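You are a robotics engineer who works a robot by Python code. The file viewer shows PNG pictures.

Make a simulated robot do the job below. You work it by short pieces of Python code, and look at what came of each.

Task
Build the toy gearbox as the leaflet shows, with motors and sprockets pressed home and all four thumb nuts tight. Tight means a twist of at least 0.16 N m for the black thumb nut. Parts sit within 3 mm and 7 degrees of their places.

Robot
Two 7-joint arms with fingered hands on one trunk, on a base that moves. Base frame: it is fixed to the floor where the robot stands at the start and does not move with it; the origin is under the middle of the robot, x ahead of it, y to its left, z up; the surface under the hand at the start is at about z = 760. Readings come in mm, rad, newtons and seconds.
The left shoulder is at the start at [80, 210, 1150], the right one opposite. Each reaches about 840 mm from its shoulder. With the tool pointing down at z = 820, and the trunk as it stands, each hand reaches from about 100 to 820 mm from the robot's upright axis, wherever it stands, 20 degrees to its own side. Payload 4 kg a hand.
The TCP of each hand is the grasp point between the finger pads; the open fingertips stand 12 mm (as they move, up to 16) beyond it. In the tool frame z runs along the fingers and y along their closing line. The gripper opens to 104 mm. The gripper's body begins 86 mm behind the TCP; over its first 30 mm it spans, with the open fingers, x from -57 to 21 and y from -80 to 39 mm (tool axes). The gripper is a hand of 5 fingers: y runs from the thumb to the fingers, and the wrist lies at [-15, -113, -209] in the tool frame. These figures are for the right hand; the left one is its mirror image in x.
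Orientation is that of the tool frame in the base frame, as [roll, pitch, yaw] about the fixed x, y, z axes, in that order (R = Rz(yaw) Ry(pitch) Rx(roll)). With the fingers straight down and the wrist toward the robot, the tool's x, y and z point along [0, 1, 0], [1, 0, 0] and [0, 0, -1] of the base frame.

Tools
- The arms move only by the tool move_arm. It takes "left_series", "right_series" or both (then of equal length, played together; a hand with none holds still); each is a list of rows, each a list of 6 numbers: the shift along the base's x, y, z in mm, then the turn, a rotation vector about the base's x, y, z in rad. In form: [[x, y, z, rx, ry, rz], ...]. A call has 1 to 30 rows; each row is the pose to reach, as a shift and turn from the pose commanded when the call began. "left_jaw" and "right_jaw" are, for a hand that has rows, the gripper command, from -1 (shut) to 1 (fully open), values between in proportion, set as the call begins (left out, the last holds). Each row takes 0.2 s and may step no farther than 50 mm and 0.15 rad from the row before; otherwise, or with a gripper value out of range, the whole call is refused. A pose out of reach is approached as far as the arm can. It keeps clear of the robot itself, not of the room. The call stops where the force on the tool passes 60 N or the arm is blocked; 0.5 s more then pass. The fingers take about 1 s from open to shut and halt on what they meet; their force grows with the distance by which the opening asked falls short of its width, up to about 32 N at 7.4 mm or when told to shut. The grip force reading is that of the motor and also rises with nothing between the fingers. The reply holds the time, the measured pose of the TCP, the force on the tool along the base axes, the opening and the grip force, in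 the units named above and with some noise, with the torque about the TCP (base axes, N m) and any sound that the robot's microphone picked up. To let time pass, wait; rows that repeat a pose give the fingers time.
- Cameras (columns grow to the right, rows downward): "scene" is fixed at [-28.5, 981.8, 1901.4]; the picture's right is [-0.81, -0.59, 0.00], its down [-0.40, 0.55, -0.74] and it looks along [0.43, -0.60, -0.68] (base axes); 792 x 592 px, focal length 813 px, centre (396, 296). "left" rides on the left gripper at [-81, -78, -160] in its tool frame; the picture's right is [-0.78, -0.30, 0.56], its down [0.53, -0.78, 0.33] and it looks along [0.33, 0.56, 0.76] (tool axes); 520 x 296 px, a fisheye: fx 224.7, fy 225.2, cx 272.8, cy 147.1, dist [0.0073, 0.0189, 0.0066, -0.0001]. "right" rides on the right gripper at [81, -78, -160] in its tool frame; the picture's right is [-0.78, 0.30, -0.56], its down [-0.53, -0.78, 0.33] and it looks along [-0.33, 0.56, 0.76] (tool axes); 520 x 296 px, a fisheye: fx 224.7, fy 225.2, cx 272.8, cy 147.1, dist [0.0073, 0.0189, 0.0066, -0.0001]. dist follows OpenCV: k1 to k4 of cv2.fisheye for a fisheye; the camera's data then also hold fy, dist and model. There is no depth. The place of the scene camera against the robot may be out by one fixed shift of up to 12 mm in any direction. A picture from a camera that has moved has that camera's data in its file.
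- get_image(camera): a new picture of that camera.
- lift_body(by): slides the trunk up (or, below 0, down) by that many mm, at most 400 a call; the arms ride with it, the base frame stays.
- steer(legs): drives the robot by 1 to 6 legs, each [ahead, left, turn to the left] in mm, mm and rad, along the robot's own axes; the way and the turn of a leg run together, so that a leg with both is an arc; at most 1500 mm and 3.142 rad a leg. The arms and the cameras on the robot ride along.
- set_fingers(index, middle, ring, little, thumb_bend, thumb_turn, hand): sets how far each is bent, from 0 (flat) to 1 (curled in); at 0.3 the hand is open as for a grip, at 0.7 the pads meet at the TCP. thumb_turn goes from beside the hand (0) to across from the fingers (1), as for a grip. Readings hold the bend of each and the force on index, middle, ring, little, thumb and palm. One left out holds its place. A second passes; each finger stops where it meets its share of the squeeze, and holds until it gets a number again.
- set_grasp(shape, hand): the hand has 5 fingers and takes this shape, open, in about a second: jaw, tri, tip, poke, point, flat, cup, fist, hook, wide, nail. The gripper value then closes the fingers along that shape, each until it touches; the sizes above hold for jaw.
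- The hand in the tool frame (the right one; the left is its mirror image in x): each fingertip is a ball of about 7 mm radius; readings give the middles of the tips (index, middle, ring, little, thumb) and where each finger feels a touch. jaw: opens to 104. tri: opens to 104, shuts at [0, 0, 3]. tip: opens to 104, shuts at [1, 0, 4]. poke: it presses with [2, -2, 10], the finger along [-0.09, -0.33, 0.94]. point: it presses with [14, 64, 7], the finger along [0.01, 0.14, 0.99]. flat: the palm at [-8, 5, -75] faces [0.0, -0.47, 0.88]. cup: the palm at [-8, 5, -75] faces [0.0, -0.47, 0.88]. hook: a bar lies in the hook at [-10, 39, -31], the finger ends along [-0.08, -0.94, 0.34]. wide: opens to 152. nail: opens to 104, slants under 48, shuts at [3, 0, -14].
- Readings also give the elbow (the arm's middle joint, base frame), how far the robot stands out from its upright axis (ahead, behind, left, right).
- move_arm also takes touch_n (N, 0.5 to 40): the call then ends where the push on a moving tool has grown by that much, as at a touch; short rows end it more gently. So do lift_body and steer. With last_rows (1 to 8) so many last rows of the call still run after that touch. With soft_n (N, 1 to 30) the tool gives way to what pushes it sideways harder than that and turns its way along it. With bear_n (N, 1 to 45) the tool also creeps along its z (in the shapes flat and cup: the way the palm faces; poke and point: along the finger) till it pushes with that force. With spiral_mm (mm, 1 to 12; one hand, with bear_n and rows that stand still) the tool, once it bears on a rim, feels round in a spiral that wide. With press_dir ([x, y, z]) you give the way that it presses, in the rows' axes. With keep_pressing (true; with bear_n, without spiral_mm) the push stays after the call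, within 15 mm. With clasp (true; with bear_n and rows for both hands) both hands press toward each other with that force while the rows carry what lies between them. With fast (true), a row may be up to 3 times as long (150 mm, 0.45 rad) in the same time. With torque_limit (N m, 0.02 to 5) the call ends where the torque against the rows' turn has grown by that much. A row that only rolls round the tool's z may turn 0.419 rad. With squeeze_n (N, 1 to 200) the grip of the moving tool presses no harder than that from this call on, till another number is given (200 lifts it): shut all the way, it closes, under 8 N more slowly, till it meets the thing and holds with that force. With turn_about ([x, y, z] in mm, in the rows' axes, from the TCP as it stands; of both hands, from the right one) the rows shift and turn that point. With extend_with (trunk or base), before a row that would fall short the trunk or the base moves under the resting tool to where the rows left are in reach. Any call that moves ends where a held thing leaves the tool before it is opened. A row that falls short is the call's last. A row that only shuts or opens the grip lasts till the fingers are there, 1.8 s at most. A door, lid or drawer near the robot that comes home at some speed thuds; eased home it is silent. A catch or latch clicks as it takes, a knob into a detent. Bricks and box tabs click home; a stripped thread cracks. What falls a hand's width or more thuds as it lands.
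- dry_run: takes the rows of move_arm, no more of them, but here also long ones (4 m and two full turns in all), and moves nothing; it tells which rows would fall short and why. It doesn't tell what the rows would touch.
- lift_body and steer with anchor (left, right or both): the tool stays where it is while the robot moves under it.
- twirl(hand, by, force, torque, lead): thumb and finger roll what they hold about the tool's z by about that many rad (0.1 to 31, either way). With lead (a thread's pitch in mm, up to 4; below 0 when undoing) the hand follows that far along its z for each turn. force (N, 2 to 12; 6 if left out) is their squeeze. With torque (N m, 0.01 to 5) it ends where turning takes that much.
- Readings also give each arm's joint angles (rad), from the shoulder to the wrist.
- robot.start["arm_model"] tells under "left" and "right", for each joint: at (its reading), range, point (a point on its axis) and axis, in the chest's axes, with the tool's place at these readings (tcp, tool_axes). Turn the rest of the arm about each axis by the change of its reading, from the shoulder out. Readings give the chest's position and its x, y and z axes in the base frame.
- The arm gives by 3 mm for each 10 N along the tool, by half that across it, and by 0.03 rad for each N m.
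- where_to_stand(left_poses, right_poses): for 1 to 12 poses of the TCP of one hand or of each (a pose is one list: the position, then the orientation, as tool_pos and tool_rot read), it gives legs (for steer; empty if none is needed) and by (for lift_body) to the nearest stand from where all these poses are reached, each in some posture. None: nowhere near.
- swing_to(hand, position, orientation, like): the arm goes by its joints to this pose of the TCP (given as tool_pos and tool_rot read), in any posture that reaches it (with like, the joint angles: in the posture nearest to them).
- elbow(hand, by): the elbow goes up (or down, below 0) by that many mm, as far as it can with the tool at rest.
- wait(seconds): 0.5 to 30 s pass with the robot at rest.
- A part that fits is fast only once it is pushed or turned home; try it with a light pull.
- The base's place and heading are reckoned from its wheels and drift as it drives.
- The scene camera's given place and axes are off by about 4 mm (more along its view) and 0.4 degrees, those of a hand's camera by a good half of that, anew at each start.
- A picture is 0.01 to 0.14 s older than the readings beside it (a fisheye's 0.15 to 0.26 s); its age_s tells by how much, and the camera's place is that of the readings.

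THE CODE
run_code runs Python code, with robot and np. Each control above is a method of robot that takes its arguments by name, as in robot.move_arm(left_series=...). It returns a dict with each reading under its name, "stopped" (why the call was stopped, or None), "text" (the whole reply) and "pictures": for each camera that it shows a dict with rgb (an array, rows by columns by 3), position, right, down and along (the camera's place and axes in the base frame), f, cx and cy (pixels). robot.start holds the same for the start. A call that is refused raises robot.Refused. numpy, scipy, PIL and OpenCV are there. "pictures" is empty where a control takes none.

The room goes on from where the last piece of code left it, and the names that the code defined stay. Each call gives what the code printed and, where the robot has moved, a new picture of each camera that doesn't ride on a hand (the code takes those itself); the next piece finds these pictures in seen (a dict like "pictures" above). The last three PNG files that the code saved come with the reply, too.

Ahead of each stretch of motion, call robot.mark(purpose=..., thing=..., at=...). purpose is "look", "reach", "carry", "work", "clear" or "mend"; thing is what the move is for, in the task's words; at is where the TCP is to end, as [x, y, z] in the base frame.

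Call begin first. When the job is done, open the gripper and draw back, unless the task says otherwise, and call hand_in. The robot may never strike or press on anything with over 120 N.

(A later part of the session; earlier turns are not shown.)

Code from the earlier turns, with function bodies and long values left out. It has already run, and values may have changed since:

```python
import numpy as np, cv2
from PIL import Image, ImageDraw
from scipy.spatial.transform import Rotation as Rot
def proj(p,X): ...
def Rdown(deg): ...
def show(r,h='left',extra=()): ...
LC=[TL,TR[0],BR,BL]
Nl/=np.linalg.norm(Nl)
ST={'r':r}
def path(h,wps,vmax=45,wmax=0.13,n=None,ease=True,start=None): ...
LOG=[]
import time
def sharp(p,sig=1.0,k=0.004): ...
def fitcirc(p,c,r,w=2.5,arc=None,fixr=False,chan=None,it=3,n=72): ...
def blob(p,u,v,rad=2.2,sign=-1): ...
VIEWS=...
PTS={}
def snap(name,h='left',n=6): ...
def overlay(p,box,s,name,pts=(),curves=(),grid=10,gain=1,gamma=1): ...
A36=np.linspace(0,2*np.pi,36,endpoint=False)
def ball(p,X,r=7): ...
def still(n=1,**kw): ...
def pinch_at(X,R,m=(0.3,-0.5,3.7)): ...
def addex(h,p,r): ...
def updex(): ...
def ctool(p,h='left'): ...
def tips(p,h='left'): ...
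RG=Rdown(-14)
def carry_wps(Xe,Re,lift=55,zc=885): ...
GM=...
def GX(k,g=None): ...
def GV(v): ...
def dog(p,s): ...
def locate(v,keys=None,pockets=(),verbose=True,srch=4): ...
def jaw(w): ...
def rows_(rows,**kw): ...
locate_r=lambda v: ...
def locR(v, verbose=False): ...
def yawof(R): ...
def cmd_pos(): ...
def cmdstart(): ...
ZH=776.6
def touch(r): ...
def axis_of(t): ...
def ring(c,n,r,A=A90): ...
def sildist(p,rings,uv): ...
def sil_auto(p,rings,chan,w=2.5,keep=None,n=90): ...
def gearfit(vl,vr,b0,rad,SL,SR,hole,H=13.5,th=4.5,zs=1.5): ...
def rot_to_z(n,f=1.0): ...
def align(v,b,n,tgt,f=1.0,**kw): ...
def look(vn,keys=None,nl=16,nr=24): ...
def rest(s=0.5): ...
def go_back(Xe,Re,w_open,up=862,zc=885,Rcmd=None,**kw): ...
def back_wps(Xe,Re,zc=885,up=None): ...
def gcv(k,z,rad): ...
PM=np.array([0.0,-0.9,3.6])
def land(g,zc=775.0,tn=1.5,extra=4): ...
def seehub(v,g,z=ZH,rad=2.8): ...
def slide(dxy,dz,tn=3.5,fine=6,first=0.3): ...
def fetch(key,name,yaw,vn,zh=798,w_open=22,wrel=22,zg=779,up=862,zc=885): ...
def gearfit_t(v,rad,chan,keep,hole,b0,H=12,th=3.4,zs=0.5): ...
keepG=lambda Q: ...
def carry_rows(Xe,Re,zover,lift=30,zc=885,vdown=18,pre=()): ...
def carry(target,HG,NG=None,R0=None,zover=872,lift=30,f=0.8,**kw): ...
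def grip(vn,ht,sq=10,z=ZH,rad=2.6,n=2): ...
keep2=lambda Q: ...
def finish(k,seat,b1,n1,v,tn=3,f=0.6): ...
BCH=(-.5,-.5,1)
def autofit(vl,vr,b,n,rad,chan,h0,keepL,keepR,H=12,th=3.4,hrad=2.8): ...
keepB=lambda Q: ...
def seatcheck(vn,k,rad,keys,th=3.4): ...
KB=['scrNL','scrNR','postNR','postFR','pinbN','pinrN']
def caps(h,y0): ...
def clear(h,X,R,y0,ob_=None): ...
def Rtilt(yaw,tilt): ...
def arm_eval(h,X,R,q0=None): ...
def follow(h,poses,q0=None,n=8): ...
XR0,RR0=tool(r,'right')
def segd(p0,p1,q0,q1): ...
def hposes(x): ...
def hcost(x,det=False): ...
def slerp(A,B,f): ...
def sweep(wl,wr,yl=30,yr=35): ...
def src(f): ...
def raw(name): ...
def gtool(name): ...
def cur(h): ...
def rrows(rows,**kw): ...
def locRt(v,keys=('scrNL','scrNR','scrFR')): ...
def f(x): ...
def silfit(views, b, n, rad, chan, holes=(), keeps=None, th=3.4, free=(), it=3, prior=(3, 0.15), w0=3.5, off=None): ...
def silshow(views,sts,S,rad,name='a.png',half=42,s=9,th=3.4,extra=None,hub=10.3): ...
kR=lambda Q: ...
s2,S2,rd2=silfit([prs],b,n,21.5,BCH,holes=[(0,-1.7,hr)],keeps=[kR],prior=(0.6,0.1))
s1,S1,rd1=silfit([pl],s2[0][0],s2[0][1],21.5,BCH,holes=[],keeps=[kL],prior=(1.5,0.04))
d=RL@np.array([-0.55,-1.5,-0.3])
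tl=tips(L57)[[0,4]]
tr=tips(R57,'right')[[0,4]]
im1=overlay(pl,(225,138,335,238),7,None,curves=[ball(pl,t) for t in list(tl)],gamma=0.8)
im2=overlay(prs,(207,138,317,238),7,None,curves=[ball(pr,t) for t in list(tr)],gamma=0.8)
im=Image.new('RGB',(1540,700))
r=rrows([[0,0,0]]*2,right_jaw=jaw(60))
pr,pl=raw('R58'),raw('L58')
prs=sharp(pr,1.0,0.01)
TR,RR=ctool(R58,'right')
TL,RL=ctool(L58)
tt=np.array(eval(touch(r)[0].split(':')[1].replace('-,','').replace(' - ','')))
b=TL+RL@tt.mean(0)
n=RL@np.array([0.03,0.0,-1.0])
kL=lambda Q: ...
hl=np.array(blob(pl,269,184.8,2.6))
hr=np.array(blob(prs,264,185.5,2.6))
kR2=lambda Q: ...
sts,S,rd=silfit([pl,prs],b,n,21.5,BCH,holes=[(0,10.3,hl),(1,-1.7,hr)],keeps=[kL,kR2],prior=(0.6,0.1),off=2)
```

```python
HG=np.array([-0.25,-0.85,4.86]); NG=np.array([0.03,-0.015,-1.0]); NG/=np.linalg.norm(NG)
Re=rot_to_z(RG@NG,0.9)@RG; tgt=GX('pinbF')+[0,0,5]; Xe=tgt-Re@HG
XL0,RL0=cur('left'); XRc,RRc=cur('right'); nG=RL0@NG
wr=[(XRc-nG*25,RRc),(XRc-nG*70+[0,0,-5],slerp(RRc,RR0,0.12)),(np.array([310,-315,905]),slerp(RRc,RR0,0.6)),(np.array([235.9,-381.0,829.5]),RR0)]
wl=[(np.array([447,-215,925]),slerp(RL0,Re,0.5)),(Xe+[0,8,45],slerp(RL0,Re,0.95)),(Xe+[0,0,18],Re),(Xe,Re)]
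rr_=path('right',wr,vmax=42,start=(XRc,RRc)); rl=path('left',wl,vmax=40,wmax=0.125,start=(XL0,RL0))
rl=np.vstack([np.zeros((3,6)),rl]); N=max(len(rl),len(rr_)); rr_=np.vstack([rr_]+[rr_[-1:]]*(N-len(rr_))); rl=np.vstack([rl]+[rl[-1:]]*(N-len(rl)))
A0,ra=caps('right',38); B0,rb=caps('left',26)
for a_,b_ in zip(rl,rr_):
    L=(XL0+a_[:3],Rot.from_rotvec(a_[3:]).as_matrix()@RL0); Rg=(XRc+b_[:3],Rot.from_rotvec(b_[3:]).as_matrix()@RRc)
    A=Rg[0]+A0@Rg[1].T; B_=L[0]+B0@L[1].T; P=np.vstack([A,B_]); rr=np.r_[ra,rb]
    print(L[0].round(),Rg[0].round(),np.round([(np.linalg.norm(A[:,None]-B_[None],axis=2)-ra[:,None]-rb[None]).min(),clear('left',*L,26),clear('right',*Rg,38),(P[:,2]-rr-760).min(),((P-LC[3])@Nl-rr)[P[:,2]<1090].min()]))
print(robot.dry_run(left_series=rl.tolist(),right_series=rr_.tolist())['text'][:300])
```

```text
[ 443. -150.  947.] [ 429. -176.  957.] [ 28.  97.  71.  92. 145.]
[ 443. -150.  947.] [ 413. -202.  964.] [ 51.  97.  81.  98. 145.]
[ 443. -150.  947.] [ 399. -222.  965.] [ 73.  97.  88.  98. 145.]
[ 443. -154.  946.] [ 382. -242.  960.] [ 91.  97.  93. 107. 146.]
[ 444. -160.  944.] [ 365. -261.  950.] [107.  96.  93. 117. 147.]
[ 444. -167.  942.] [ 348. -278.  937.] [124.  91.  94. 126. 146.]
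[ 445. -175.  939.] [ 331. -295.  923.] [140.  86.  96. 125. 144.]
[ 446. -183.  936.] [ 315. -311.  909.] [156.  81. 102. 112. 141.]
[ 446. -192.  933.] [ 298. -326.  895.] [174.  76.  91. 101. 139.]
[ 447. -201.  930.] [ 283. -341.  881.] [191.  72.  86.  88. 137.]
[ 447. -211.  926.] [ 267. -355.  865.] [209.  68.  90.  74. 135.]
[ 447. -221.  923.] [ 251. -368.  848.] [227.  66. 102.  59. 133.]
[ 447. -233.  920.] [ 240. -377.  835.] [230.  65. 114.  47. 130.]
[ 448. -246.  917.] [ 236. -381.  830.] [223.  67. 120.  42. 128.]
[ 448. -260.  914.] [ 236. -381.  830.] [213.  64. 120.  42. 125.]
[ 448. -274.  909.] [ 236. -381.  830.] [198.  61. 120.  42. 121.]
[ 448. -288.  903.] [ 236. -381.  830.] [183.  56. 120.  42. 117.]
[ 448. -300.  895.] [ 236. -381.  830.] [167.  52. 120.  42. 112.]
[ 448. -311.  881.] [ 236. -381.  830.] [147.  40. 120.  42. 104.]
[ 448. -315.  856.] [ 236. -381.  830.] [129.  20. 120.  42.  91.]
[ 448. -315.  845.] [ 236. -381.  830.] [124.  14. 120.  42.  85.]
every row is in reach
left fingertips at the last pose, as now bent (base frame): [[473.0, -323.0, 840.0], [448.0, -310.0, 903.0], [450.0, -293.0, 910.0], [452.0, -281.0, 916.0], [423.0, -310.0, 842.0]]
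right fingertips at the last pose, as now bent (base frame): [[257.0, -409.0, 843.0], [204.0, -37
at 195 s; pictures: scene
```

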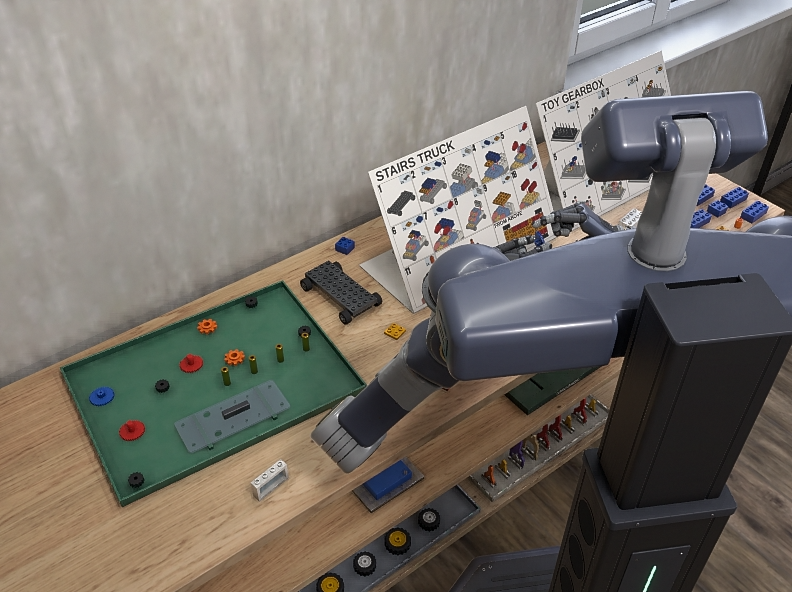

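```python
rl2=np.vstack([rl[:-1],[rl[-2]*0.3+rl[-1]*0.7],rl[-1:]]); rr2=np.vstack([rr_[:1]*0.4,rr_])
robot.mark(purpose='carry',thing='blue gear',at=[round(float(x)) for x in Xe])
ST['r']=r=robot.move_arm(left_series=rl2.tolist(),right_series=rr2.tolist(),right_jaw=1); LOG.append(r)
r=rest(); show(r,'left',('fingertips',)); show(r,'right'); print(touch(r))
snap('L59',n=16); snap('R59','right',24)
locate('L59',KB); locR('R59',True); T,R=gtool('L59'); b=T+R@HG; n=R@NG; print(b-GX('pinbF'),n)
q=sharp(GV('R59'),1.0,0.004); u,v_=np.round(proj(q,b)).astype(int)
cv=[ring(b,n,21.4,A36),ring(b+3.4*n,n,21.4,A36)]
im1=overlay(GV('L59'),(225,140,325,240),7,None,curves=cv,pts=[GX(k) for k in KB+['pinbF']],gamma=0.8); im2=overlay(q,(u-40,v_-33,u+40,v_+37),10,None,curves=cv,pts=[GX(k) for k in ['pinbF','pinbN','pinrF','pinrN','postFR','postNR']],gamma=0.8)
im=Image.new('RGB',(1500,700)); im.paste(im1,(0,0)); im.paste(im2,(700,0)); im.save('a.png')
```

```text
stopped: None t 200.6
  tool_pos [448.2, -318.0, 844.5];  tool_rot [-3.128, -0.031, 1.323];  force [1.2, -0.1, -0.3];  wrist_torque [-0.01, 0.03, 0.02];  gripper_width 34.6;  grip_force 8.0;  finger forces [7.6, 0.0, 0.0, 0.1, 7.6, 0.0];  elbow [419.0, 11.9, 1076.6];  fingertips [[0.2, 24.3, 4.3], [7.5, -2.7, -59.2], [24.8, -5.4, -64.3], [36.3, -6.1, -70.0], [-0.5, -26.8, 2.6]];
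stopped: None t 200.6
  tool_pos [236.3, -381.5, 830.2];  tool_rot [2.664, -0.366, 0.77];  force [0.7, -0.3, -0.6];  wrist_torque [-0.01, -0.02, -0.01];  gripper_width 98.6;  grip_force 0.1;  finger forces [0.0, 0.0, 0.0, 0.0, 0.0, 0.0];  elbow [43.8, -0.6, 840.0];
['left_touch: [[-0.5, 19.5, 4.4], -, -, -, [0.4, -21.9, 2.8]]']
L59 delta [0.72 0.65 0.93] [0.2 1.4 0.2] {'scrNL': [0.1, -0.0], 'scrNR': [-0.0, 0.2], 'postNR': [-0.1, 0.0], 'postFR': [-0.0, -0.1], 'pinbN': [0.1, -0.2], 'pinrN': [-0.1, -0.1]}
R59 [-2.375 -0.5  ] [-1.5    1.125]
[-0.23  -1.618  5.307] [-0.002 -0.     1.   ]
at 201 s; pictures: scene, a.png
```

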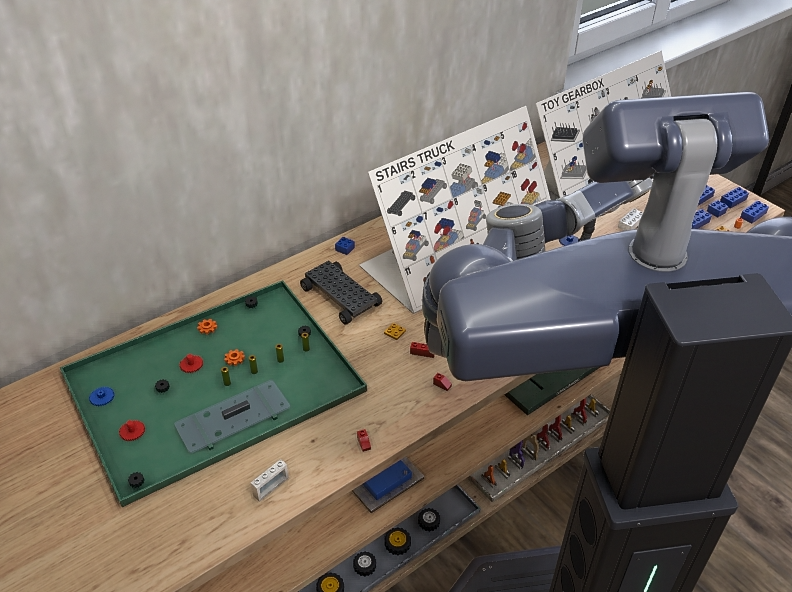

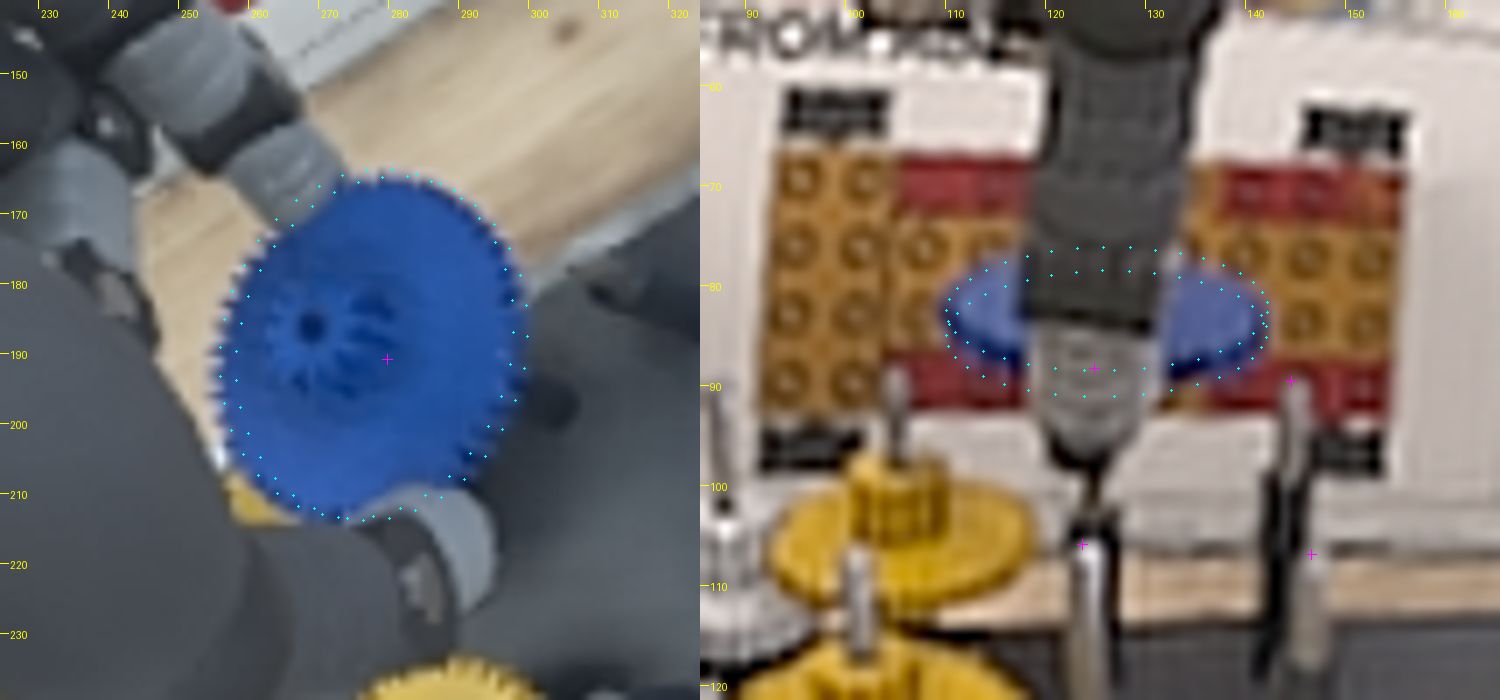

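```python
pl=GV('L59'); q=sharp(GV('R59'),1.0,0.01)
hl=np.array(blob(pl,269,186,2.8))
kL=lambda Q:(np.hypot(Q[:,0]-268,Q[:,1]-165)>10)&(np.hypot(Q[:,0]-287,Q[:,1]-216)>11)
kR3=lambda Q:(abs(Q[:,0]-125)>9.5)
sts,S,rd=silfit([pl,q],b+1.7*n,n,21.5,BCH,holes=[(0,10.3,hl)],keeps=[kL,kR3],prior=(0.7,0.1),off=0.7)
bm,n1=sts[0]; b1=bm-1.7*n1; print(b1-GX('pinbF'),n1,'in tool',R.T@(b1-T),R.T@n1)
silshow([pl,q],sts,S,rd,half=32,s=12)
qs=sharp(GV('R59'),1.0,0.004)
overlay(qs,(60,70,200,170),9,'b.png',pts=[GX(k) for k in ['pinbF','pinbN','pinrF','pinrN','postFR','postNR','pinyN','pinyF','pinwN','pinwF','postNL','postFL','scrNR','scrNL']],gamma=0.8)
```

```text
silfit [-0.11  0.61  0.23 -5.25 -3.32 -0.1  -0.14 -0.28  0.27] sd [0.31 0.22 0.49 0.89 1.15 0.11 0.65 0.37 0.45] cost 5.3
[-0.396 -0.924  5.541] [ 0.031 -0.053  0.998] in tool [ 0.39  -1.182  4.65 ] [-0.013  0.03  -0.999]
at 201 s; pictures: a.png, b.png
```

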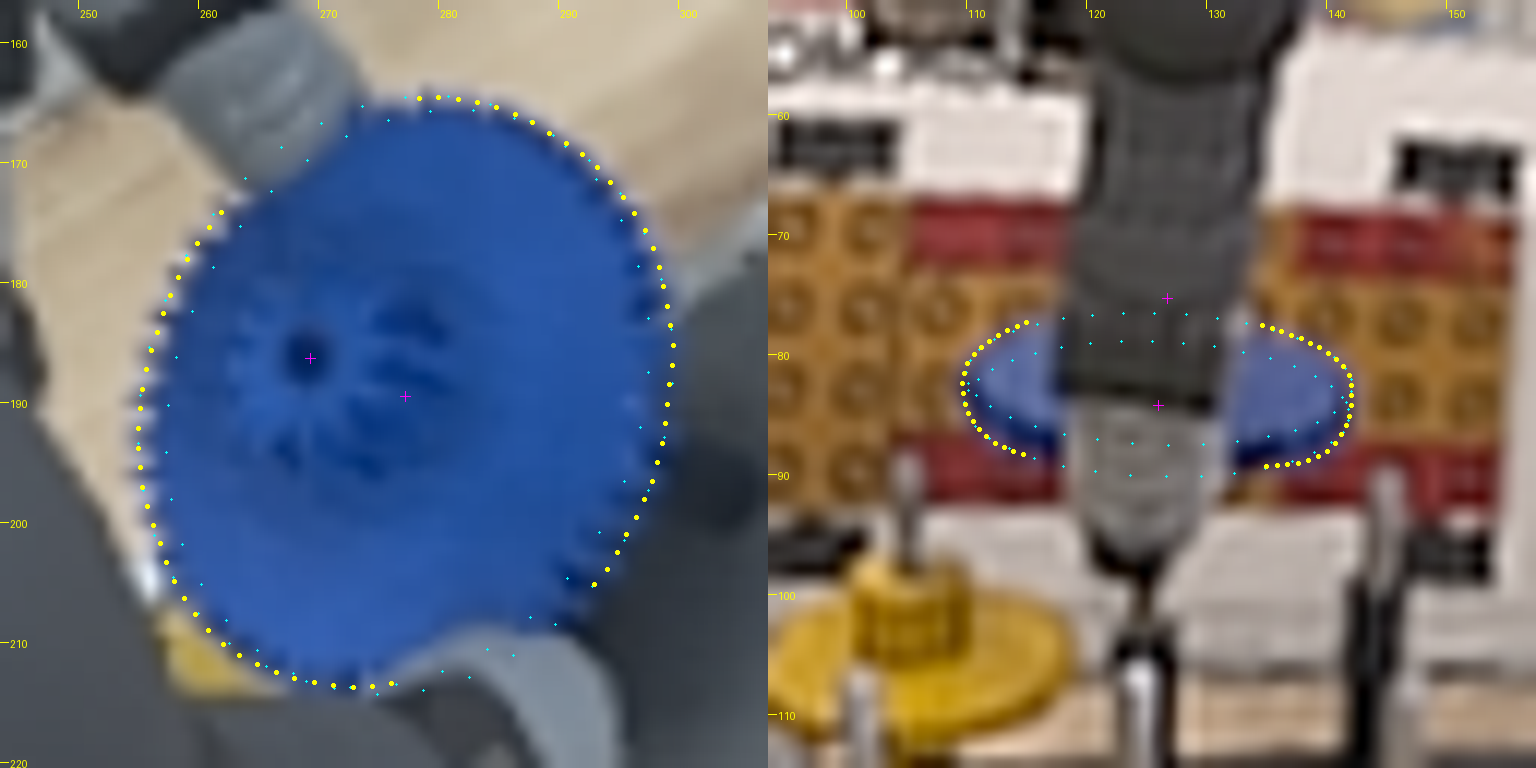

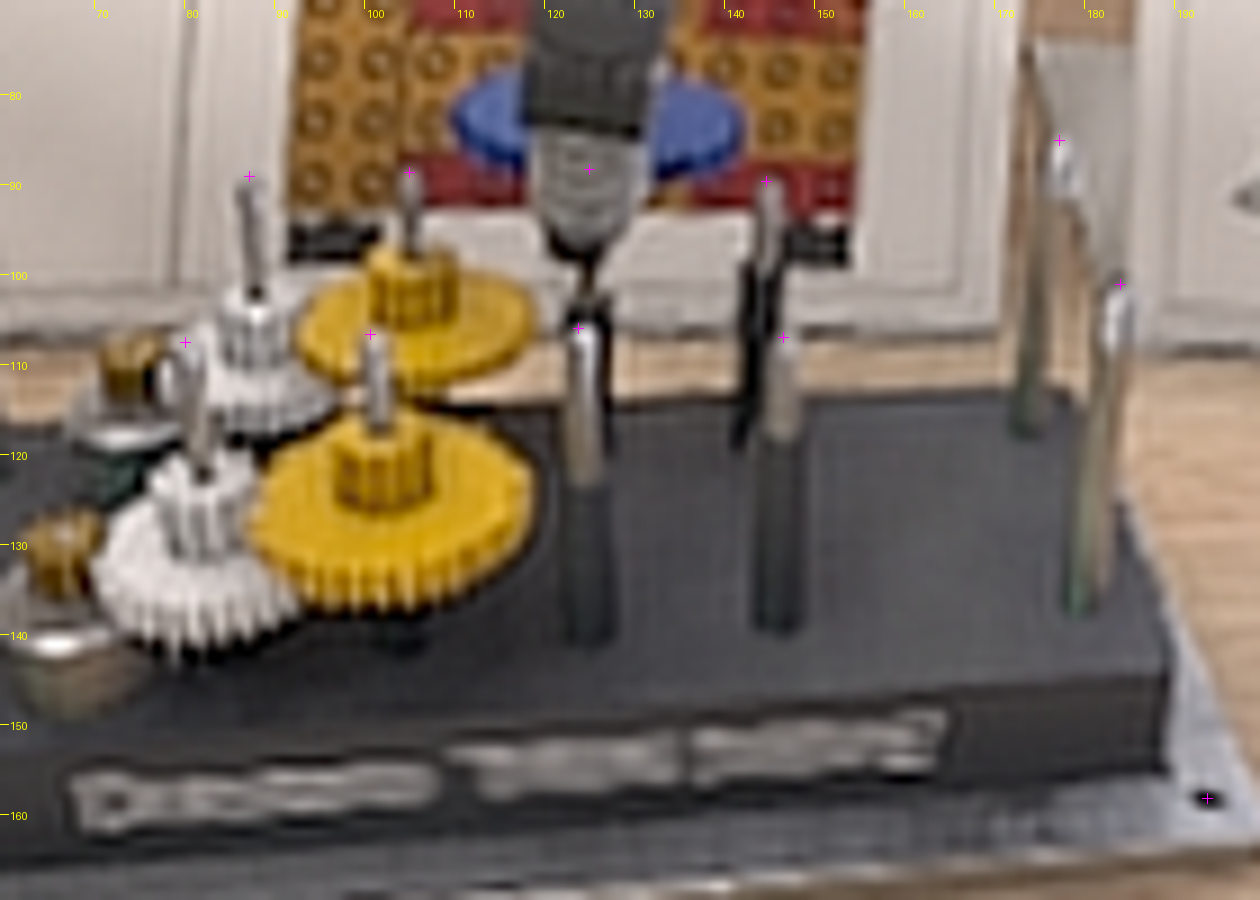

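```python
HG=R.T@(b1-T); NG=R.T@n1
robot.mark(purpose='carry',thing='blue gear',at=[448,-316,819])
r=finish('pinbF',25.0,b1,n1,'L59',tn=3,f=0.7); show(r,extra=('fingertips',)); print(touch(r)); r=rest(); print(r['left_force'],r['left_tool_pos'])
b,n=seatcheck('60','pinbF',21.4,KB)
```

```text
corr [0.3  1.1  0.05] [-0.037 -0.022  0.   ] dz 26.1
stopped: None t 203.6
  tool_pos [448.8, -315.0, 818.4];  tool_rot [3.122, 0.001, 1.322];  force [0.1, -0.9, -0.4];  wrist_torque [0.02, 0.01, 0.03];  gripper_width 34.5;  grip_force 7.8;  finger forces [7.5, 0.0, 0.1, 0.0, 7.9, 0.1];  elbow [420.7, 17.2, 1060.0];  fingertips [[0.2, 24.3, 4.3], [7.5, -2.7, -59.2], [24.8, -5.4, -64.3], [36.3, -6.1, -70.0], [-0.5, -26.8, 2.6]];
  >> left joints allow a turn about the tool's z of: [2.269, -0.175]
['left_touch: [[0.0, 19.9, 3.4], -, -, -, [0.0, -21.7, 4.2]]']
[-0.6, 0.6, 0.4] [448.8, -315.0, 818.4]
L60 delta [-0.31  1.44  0.04] [-0.6  0.2  0.6] {'scrNR': [0.0, 0.0], 'postNR': [-0.1, 0.1], 'postFR': [0.1, 0.1], 'pinbN': [0.2, -0.2], 'pinrN': [-0.3, 0.1]}
[  0.825   0.32  -20.703] 24.876602649013307 [ 0.009 -0.015  1.   ]
at 204 s; pictures: scene, b.png
```

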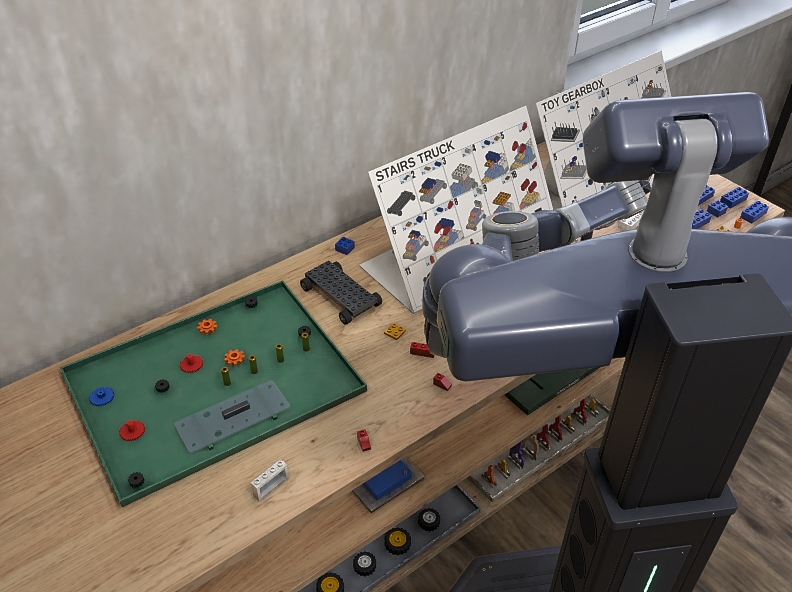

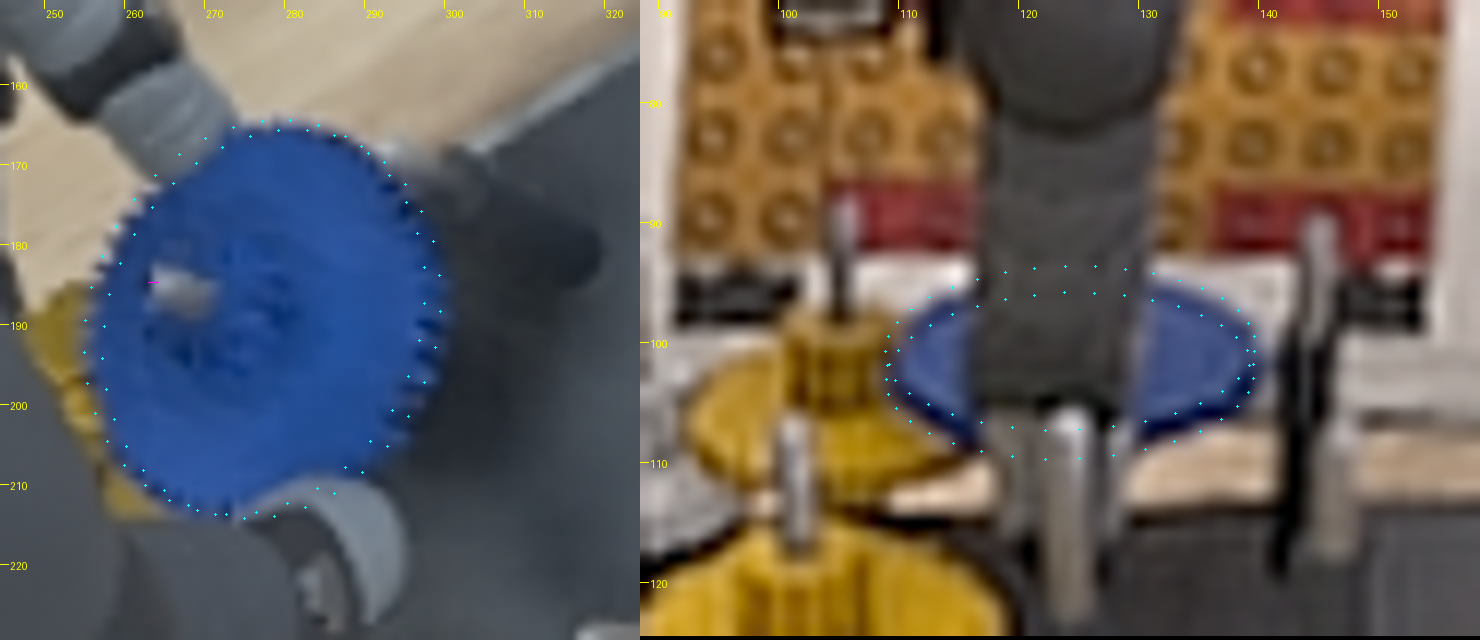

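```python
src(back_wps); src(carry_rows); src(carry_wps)
print([ (l['left_tool_pos'],round(np.degrees(l['left_tool_rot'][2])-90)) for l in LOG if l['left_tool_pos'][1]>100 and l['left_tool_pos'][2]<782][-12:])
for yaw in (-10,0,10,20,30,40):
    R=Rdown(yaw); Xe=pinch_at([964,503,798],R,m=PM)
    try:
        go_back(Xe,R,22,dry=True); print(yaw,'ok')
    except RuntimeError as e: print(yaw,'short')
```

```text
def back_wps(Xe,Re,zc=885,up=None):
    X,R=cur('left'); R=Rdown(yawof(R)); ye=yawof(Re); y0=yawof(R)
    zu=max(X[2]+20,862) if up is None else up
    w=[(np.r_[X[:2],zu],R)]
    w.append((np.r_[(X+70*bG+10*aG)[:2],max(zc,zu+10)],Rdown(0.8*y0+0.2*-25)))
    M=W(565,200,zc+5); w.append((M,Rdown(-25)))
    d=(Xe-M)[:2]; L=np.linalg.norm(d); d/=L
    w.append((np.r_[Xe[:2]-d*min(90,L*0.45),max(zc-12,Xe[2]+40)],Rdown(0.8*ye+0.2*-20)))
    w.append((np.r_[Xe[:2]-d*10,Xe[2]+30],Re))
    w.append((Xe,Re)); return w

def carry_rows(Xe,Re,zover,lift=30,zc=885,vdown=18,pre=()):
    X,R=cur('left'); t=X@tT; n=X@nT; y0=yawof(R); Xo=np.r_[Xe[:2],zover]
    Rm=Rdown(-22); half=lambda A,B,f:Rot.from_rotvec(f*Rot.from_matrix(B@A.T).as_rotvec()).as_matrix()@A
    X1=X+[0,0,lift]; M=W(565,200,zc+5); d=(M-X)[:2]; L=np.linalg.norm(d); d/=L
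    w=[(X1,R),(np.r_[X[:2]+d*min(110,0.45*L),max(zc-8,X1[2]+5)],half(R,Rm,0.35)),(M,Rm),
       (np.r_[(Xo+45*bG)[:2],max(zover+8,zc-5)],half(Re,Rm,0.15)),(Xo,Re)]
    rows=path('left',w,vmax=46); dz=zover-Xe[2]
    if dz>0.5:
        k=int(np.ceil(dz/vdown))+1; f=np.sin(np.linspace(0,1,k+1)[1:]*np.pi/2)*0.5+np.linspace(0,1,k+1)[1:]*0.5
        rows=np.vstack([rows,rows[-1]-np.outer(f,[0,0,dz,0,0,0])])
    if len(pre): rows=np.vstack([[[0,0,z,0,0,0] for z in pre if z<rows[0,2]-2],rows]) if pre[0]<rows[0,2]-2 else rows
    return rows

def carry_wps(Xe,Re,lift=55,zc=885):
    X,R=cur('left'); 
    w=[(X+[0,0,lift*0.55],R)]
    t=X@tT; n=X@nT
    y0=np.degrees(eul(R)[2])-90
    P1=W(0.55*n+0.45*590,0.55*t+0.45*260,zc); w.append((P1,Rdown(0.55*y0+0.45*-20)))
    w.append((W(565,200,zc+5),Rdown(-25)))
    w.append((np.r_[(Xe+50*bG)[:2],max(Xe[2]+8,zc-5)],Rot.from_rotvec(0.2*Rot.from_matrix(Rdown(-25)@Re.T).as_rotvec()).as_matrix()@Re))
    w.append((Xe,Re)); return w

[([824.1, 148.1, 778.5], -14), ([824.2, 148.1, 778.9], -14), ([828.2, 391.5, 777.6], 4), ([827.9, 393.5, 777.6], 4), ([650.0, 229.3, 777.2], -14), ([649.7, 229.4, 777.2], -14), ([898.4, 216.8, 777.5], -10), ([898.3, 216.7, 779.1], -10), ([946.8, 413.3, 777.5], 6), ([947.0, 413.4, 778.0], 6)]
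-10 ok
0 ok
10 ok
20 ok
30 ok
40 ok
at 204 s; pictures: scene
```

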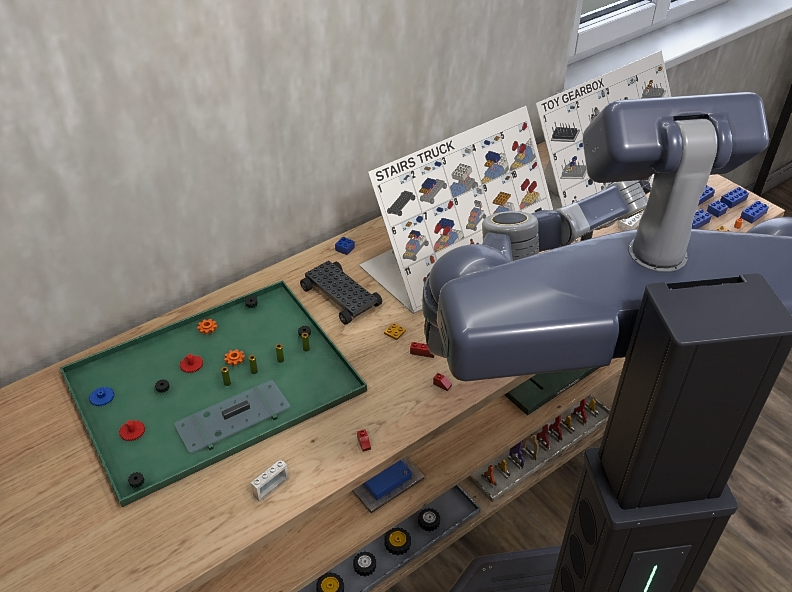

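```python
def leave(wrel,dz,thing):
    X,R=cur('left'); robot.mark(purpose='clear',thing=thing,at=[round(float(X[0])),round(float(X[1])),round(float(X[2]+dz))])
    zs=[0,0]+[z for z in (4,13,27,45,65) if z<dz-3]+[dz]
    r=rows_([[0,0,z] for z in zs],left_jaw=jaw(wrel)); print('left at',r['left_tool_pos'],r['stopped'],r['left_finger forces']); return r
def fetch2(key,name,yaw,vn,zh=798,w_open=22,zg=779,zc=885,up=None):
    m=PTS[key] if isinstance(key,str) else key; R=Rdown(yaw); Xe=pinch_at([m[0],m[1],zh],R,m=PM)
    robot.mark(purpose='reach',thing=name,at=[round(float(m[0])),round(float(m[1])),zg])
    X0,R0=cmdstart(); w=back_wps(Xe,R,zc=zc,up=X0[2]+12 if up is None else up)
    rows=path('left',w,start=(X0,R0),vmax=46); t=robot.dry_run(left_series=rows.tolist())['text']
    if not t.startswith('every row'): print(t); raise RuntimeError('short')
    rows_(rows,left_jaw=jaw(w_open)); r=rest(); show(r,extra=('fingertips',))
    snap('L'+vn,n=8); addex('left',VIEWS['L'+vn][0],r); updex(); snap('R'+vn,'right',24); locR('R'+vn)
leave(45,36,'blue gear')
fetch2('blueB','second blue gear',10,'61',zh=798,w_open=22)
p=raw('L61'); g0=np.r_[PTS['blueB'][:2],ZH]; g,ht=seehub('L61',g0); print(g,ht)
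c,rr,e=fitcirc(p,np.r_[g[:2],ZH-8.6],21.3,w=2.5,chan=BCH); print(c,rr,e)
u,v_=np.round(proj(p,g)).astype(int)
im1=overlay(p,(u-45,v_-45,u+45,v_+45),8,None,pts=[g,g0],curves=[ring(np.r_[g[:2],ZH-8.6],np.array([0,0,1.]),21.4,A36),ring(g,np.array([0,0,1.]),6.5,A36)],gamma=0.8)
q=sharp(GV('R61'),1.0,0.004); bb=np.r_[GX('pinbF')[:2],GM['zb']+25]; up_=np.array([0,0,1.])
im2=overlay(q,(80,70,170,160),8,None,curves=[ring(bb,up_,21.4,A36),ring(bb+[0,0,3.4],up_,21.4,A36)],gamma=0.8)
im=Image.new('RGB',(1440,720)); im.paste(im1,(0,0)); im.paste(im2,(720,0)); im.save('a.png')
```

```text
left at [448.6, -316.9, 854.6] None [0.0, 0.1, 0.1, 0.0, 0.0, 0.0]
stopped: None t 213.0
  tool_pos [967.1, 501.5, 801.5];  tool_rot [3.141, 0.0, 1.744];  force [0.5, -0.1, 0.3];  wrist_torque [0.0, 0.01, -0.01];  gripper_width 22.3;  grip_force 0.2;  finger forces [0.0, 0.0, 0.0, 0.0, 0.0, 0.0];  elbow [551.9, 479.4, 1049.6];  fingertips [[-0.3, 18.2, 4.4], [8.0, -2.6, -46.8], [25.4, -7.2, -56.0], [36.0, -9.2, -61.8], [0.4, -18.7, 3.4]];
[964.227 502.92  776.6  ] [ 1.031 -2.655 25.469]
[963.742 502.22  768.   ] 21.832321551159453 0.11960489547004016
at 213 s; pictures: scene, a.png
```

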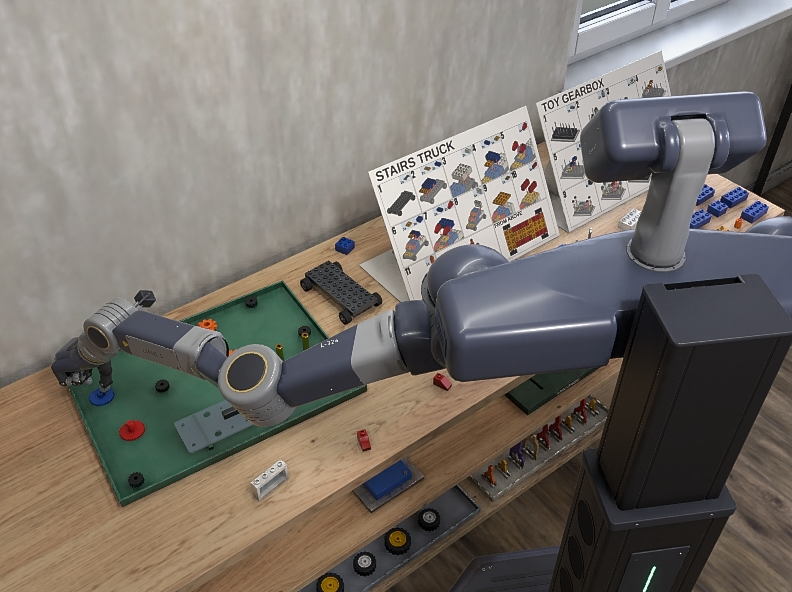

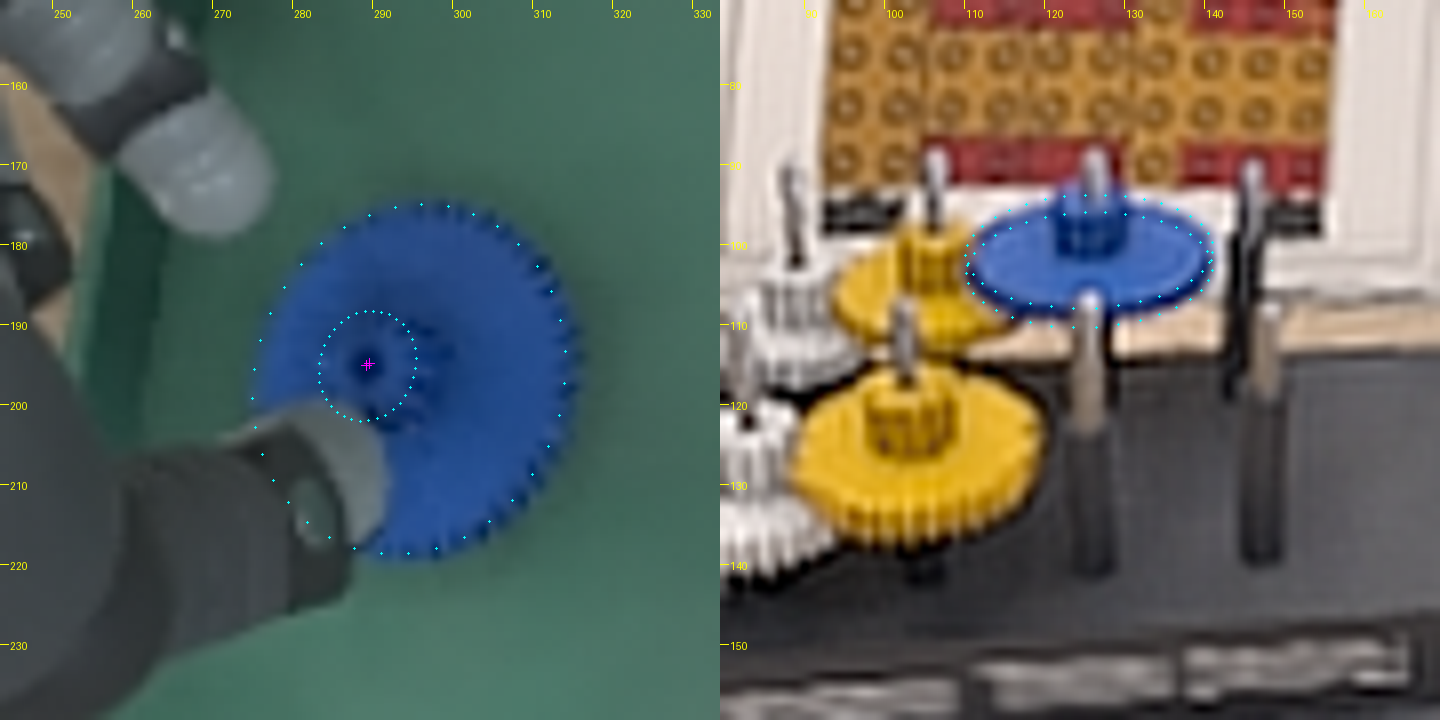

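```python
X,R=ctool(L61); gB=np.array([964.1,502.7,ZH]); d=pinch_at([gB[0],gB[1],776.3+1.2],R,m=(0.1,-0.4,3.8))-X; print(d)
r=rows_([[d[0],d[1],d[2]*0.35],[d[0],d[1],d[2]*0.65],[d[0],d[1],d[2]*0.88]]+[[d[0],d[1],d[2]-k*0.8] for k in range(0,5)],touch_n=1.5,left_jaw=jaw(17))
show(r,extra=('fingertips',)); print(touch(r)); r=rest(); print(r['left_force'],r['left_tool_pos'],touch(r))
snap('L62',n=10); p=raw('L62'); g,ht=seehub('L62',gB); print(g,ht)
u,v_=np.round(proj(p,g)).astype(int); tl=tips(L62)[[0,4]]
overlay(p,(u-45,v_-45,u+45,v_+45),9,'a.png',pts=[g],curves=[ring(np.r_[g[:2],ZH-8.6],up_,21.4,A36),ring(g,up_,6.5,A36)]+[ball(p,t) for t in tl],gamma=0.8)
```

```text
[ -2.503   0.3   -20.77 ]
stopped: stopped in row 7 (left hand): the force on the tool changed by as much as was asked; the commanded pose now lies on the row's line, as far along as the tool got t 215.1
  tool_pos [963.2, 503.1, 781.2];  tool_rot [3.141, 0.0, 1.744];  force [0.3, -0.6, 0.3];  wrist_torque [-0.01, -0.06, 0.01];  gripper_width 17.5;  grip_force 0.0;  finger forces [0.7, 0.0, 0.0, 0.0, 0.1, 0.0];  elbow [550.9, 474.1, 1042.9];  fingertips [[-0.4, 14.7, 3.6], [8.1, -4.2, -46.6], [25.4, -7.2, -56.0], [36.4, -8.2, -62.3], [0.2, -16.1, 3.5]];
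  >> left joints allow a turn about the tool's z of: [0.349, -0.873]
  >> stopped in row 7 (left hand): the force on the tool changed by as much as was asked; the commanded pose now lies on the row's line, as far along as the tool got
['left_touch: [[-3.1, 17.3, 11.9], -, -, -, -]']
[-0.3, -0.1, 0.4] [963.2, 503.1, 781.2] ['left_touch: [[-3.5, 16.8, 12.2], -, -, -, -]']
[964.222 502.678 776.6  ] [0.229 0.566 3.836]
at 216 s; pictures: scene, a.png
```

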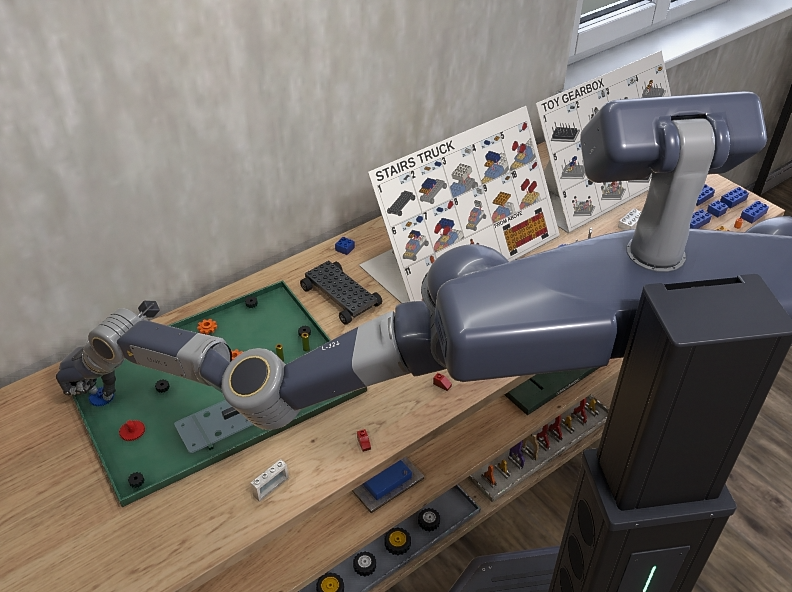

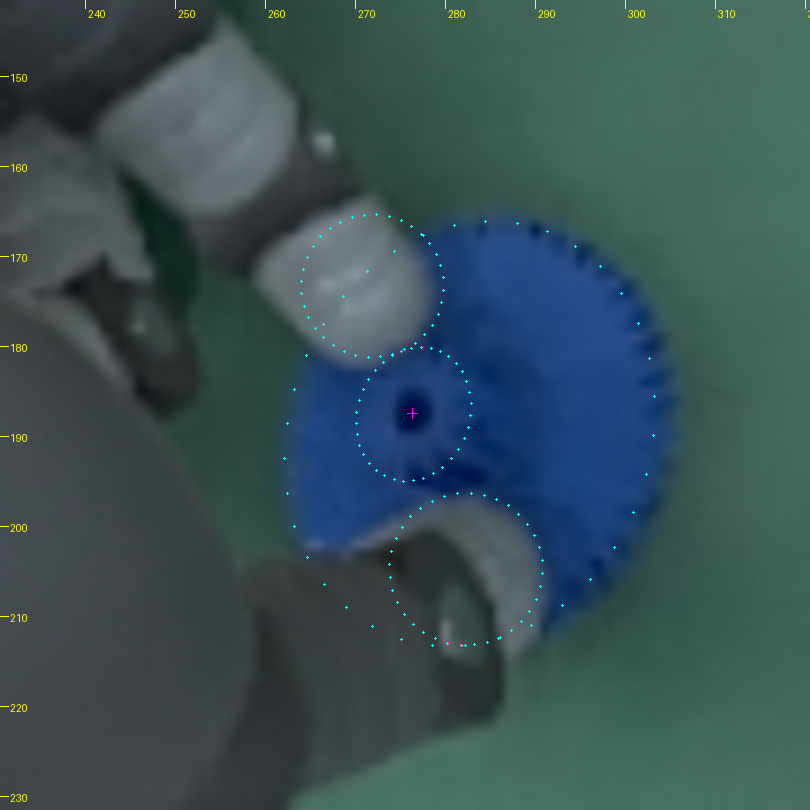

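```python
r=still(2,left_jaw=-1,squeeze_n=8); r=rest(); show(r,extra=('fingertips',)); print(touch(r))
snap('L63',n=10); p=raw('L63'); g,ht=seehub('L63',gB); print(g,ht)
u,v_=np.round(proj(p,g)).astype(int); tl=tips(L63)[[0,4]]
overlay(p,(u-45,v_-45,u+45,v_+45),9,'a.png',pts=[g],curves=[ring(np.r_[g[:2],ZH-8.6],up_,21.4,A36),ring(g,up_,6.5,A36)]+[ball(p,t) for t in tl],gamma=0.8)
```

```text
stopped: None t 217.1
  tool_pos [963.1, 503.1, 781.1];  tool_rot [3.141, 0.0, 1.744];  force [0.3, -0.2, 0.7];  wrist_torque [-0.01, -0.03, -0.05];  gripper_width 8.8;  grip_force 3.7;  finger forces [3.3, 0.0, 0.0, 0.1, 2.8, 0.0];  elbow [550.9, 474.1, 1042.9];  fingertips [[-0.9, 10.5, 4.6], [7.5, -2.8, -52.8], [25.4, -6.9, -61.4], [35.3, -7.7, -66.9], [-0.1, -11.2, 3.5]];
['left_touch: [[-1.9, 6.7, 5.4], -, -, -, [-1.1, -5.6, 3.4]]']
[962.897 502.086 776.6  ] [-0.042 -0.749  3.706]
at 217 s; pictures: scene, a.png
```

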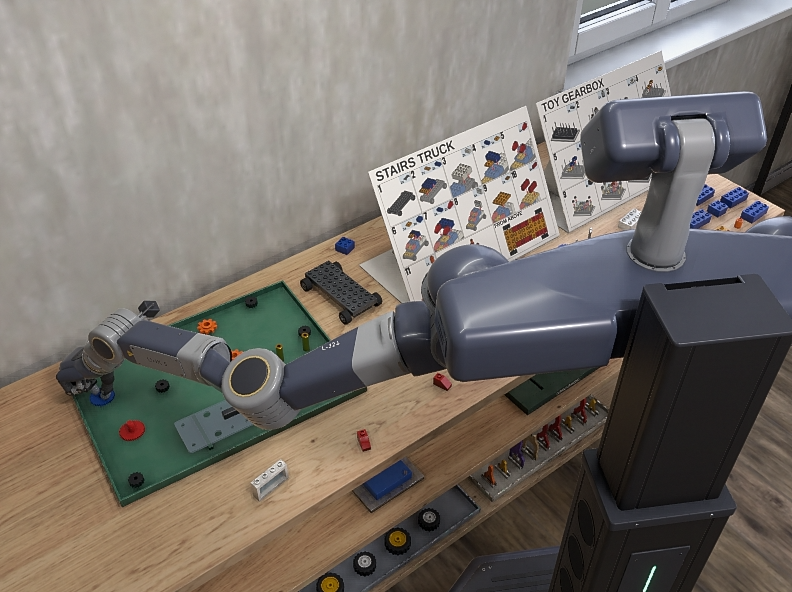

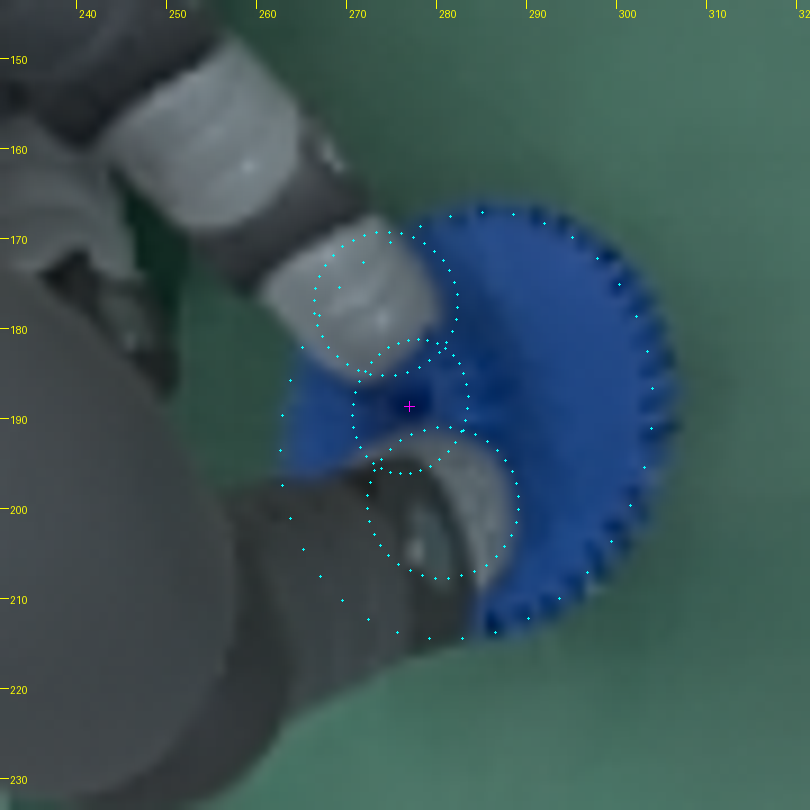

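```python
robot.mark(purpose='carry',thing='second blue gear',at=[399,-303,819])
r=rows_([[0,0,2],[0,0,6],[0,0,12],[0,0,16]]); r=rest(); show(r,extra=('fingertips',)); print(touch(r))
snap('L64',n=10); p=raw('L64'); X,R=ctool(L64)
kL=lambda Q:((Q[:,0]>281)&(Q[:,1]<211))|((Q[:,0]<268)&(Q[:,1]>184)&(Q[:,1]<195))
for vn in ('L63','L64'):
    p=raw(vn); X,R=ctool(VIEWS[vn][0]); hl=np.array(blob(p,277,188,2.4))
    s1,S1,rd1=silfit([p],X+R@np.array([0,-0.6,13.8]),-R[:,2],21.5,BCH,holes=[(0,10.3,hl)],keeps=[kL],prior=(0.7,0.1)); print(hl,'in tool',R.T@(s1[0][0]-X),R.T@s1[0][1])
silshow([p],s1,S1,rd1)
```

```text
stopped: None t 218.9
  tool_pos [964.2, 501.9, 794.9];  tool_rot [3.141, 0.0, 1.744];  force [0.1, -0.1, 0.3];  wrist_torque [-0.03, -0.01, 0.04];  gripper_width 8.6;  grip_force 3.9;  finger forces [2.6, 0.0, 0.0, 0.0, 2.6, 0.1];  elbow [548.9, 479.5, 1044.4];  fingertips [[-0.9, 10.5, 4.6], [7.5, -2.1, -54.3], [24.9, -5.9, -61.8], [35.9, -6.6, -67.3], [-0.1, -11.2, 3.5]];
['left_touch: [[-2.7, 6.4, 3.7], -, -, -, [-1.0, -4.7, 2.6]]']
silfit [ 0.36 -0.57 -0.12  3.72  1.29  0.03  0.    0.    0.  ] sd [0.29 0.35 0.61 1.65 3.11 0.17 1.   1.   1.  ] cost 2.6
[277.009 188.651] in tool [-0.626 -0.346 13.919] [ 0.039 -0.006 -0.999]
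silfit [ 0.2  -0.85 -0.23  3.3   1.57  0.03  0.    0.    0.  ] sd [0.3  0.37 0.65 1.63 2.97 0.17 1.   1.   1.  ] cost 2.6
[277.441 188.592] in tool [-0.874 -0.551 14.035] [ 0.035 -0.01  -0.999]
at 219 s; pictures: scene, a.png
```

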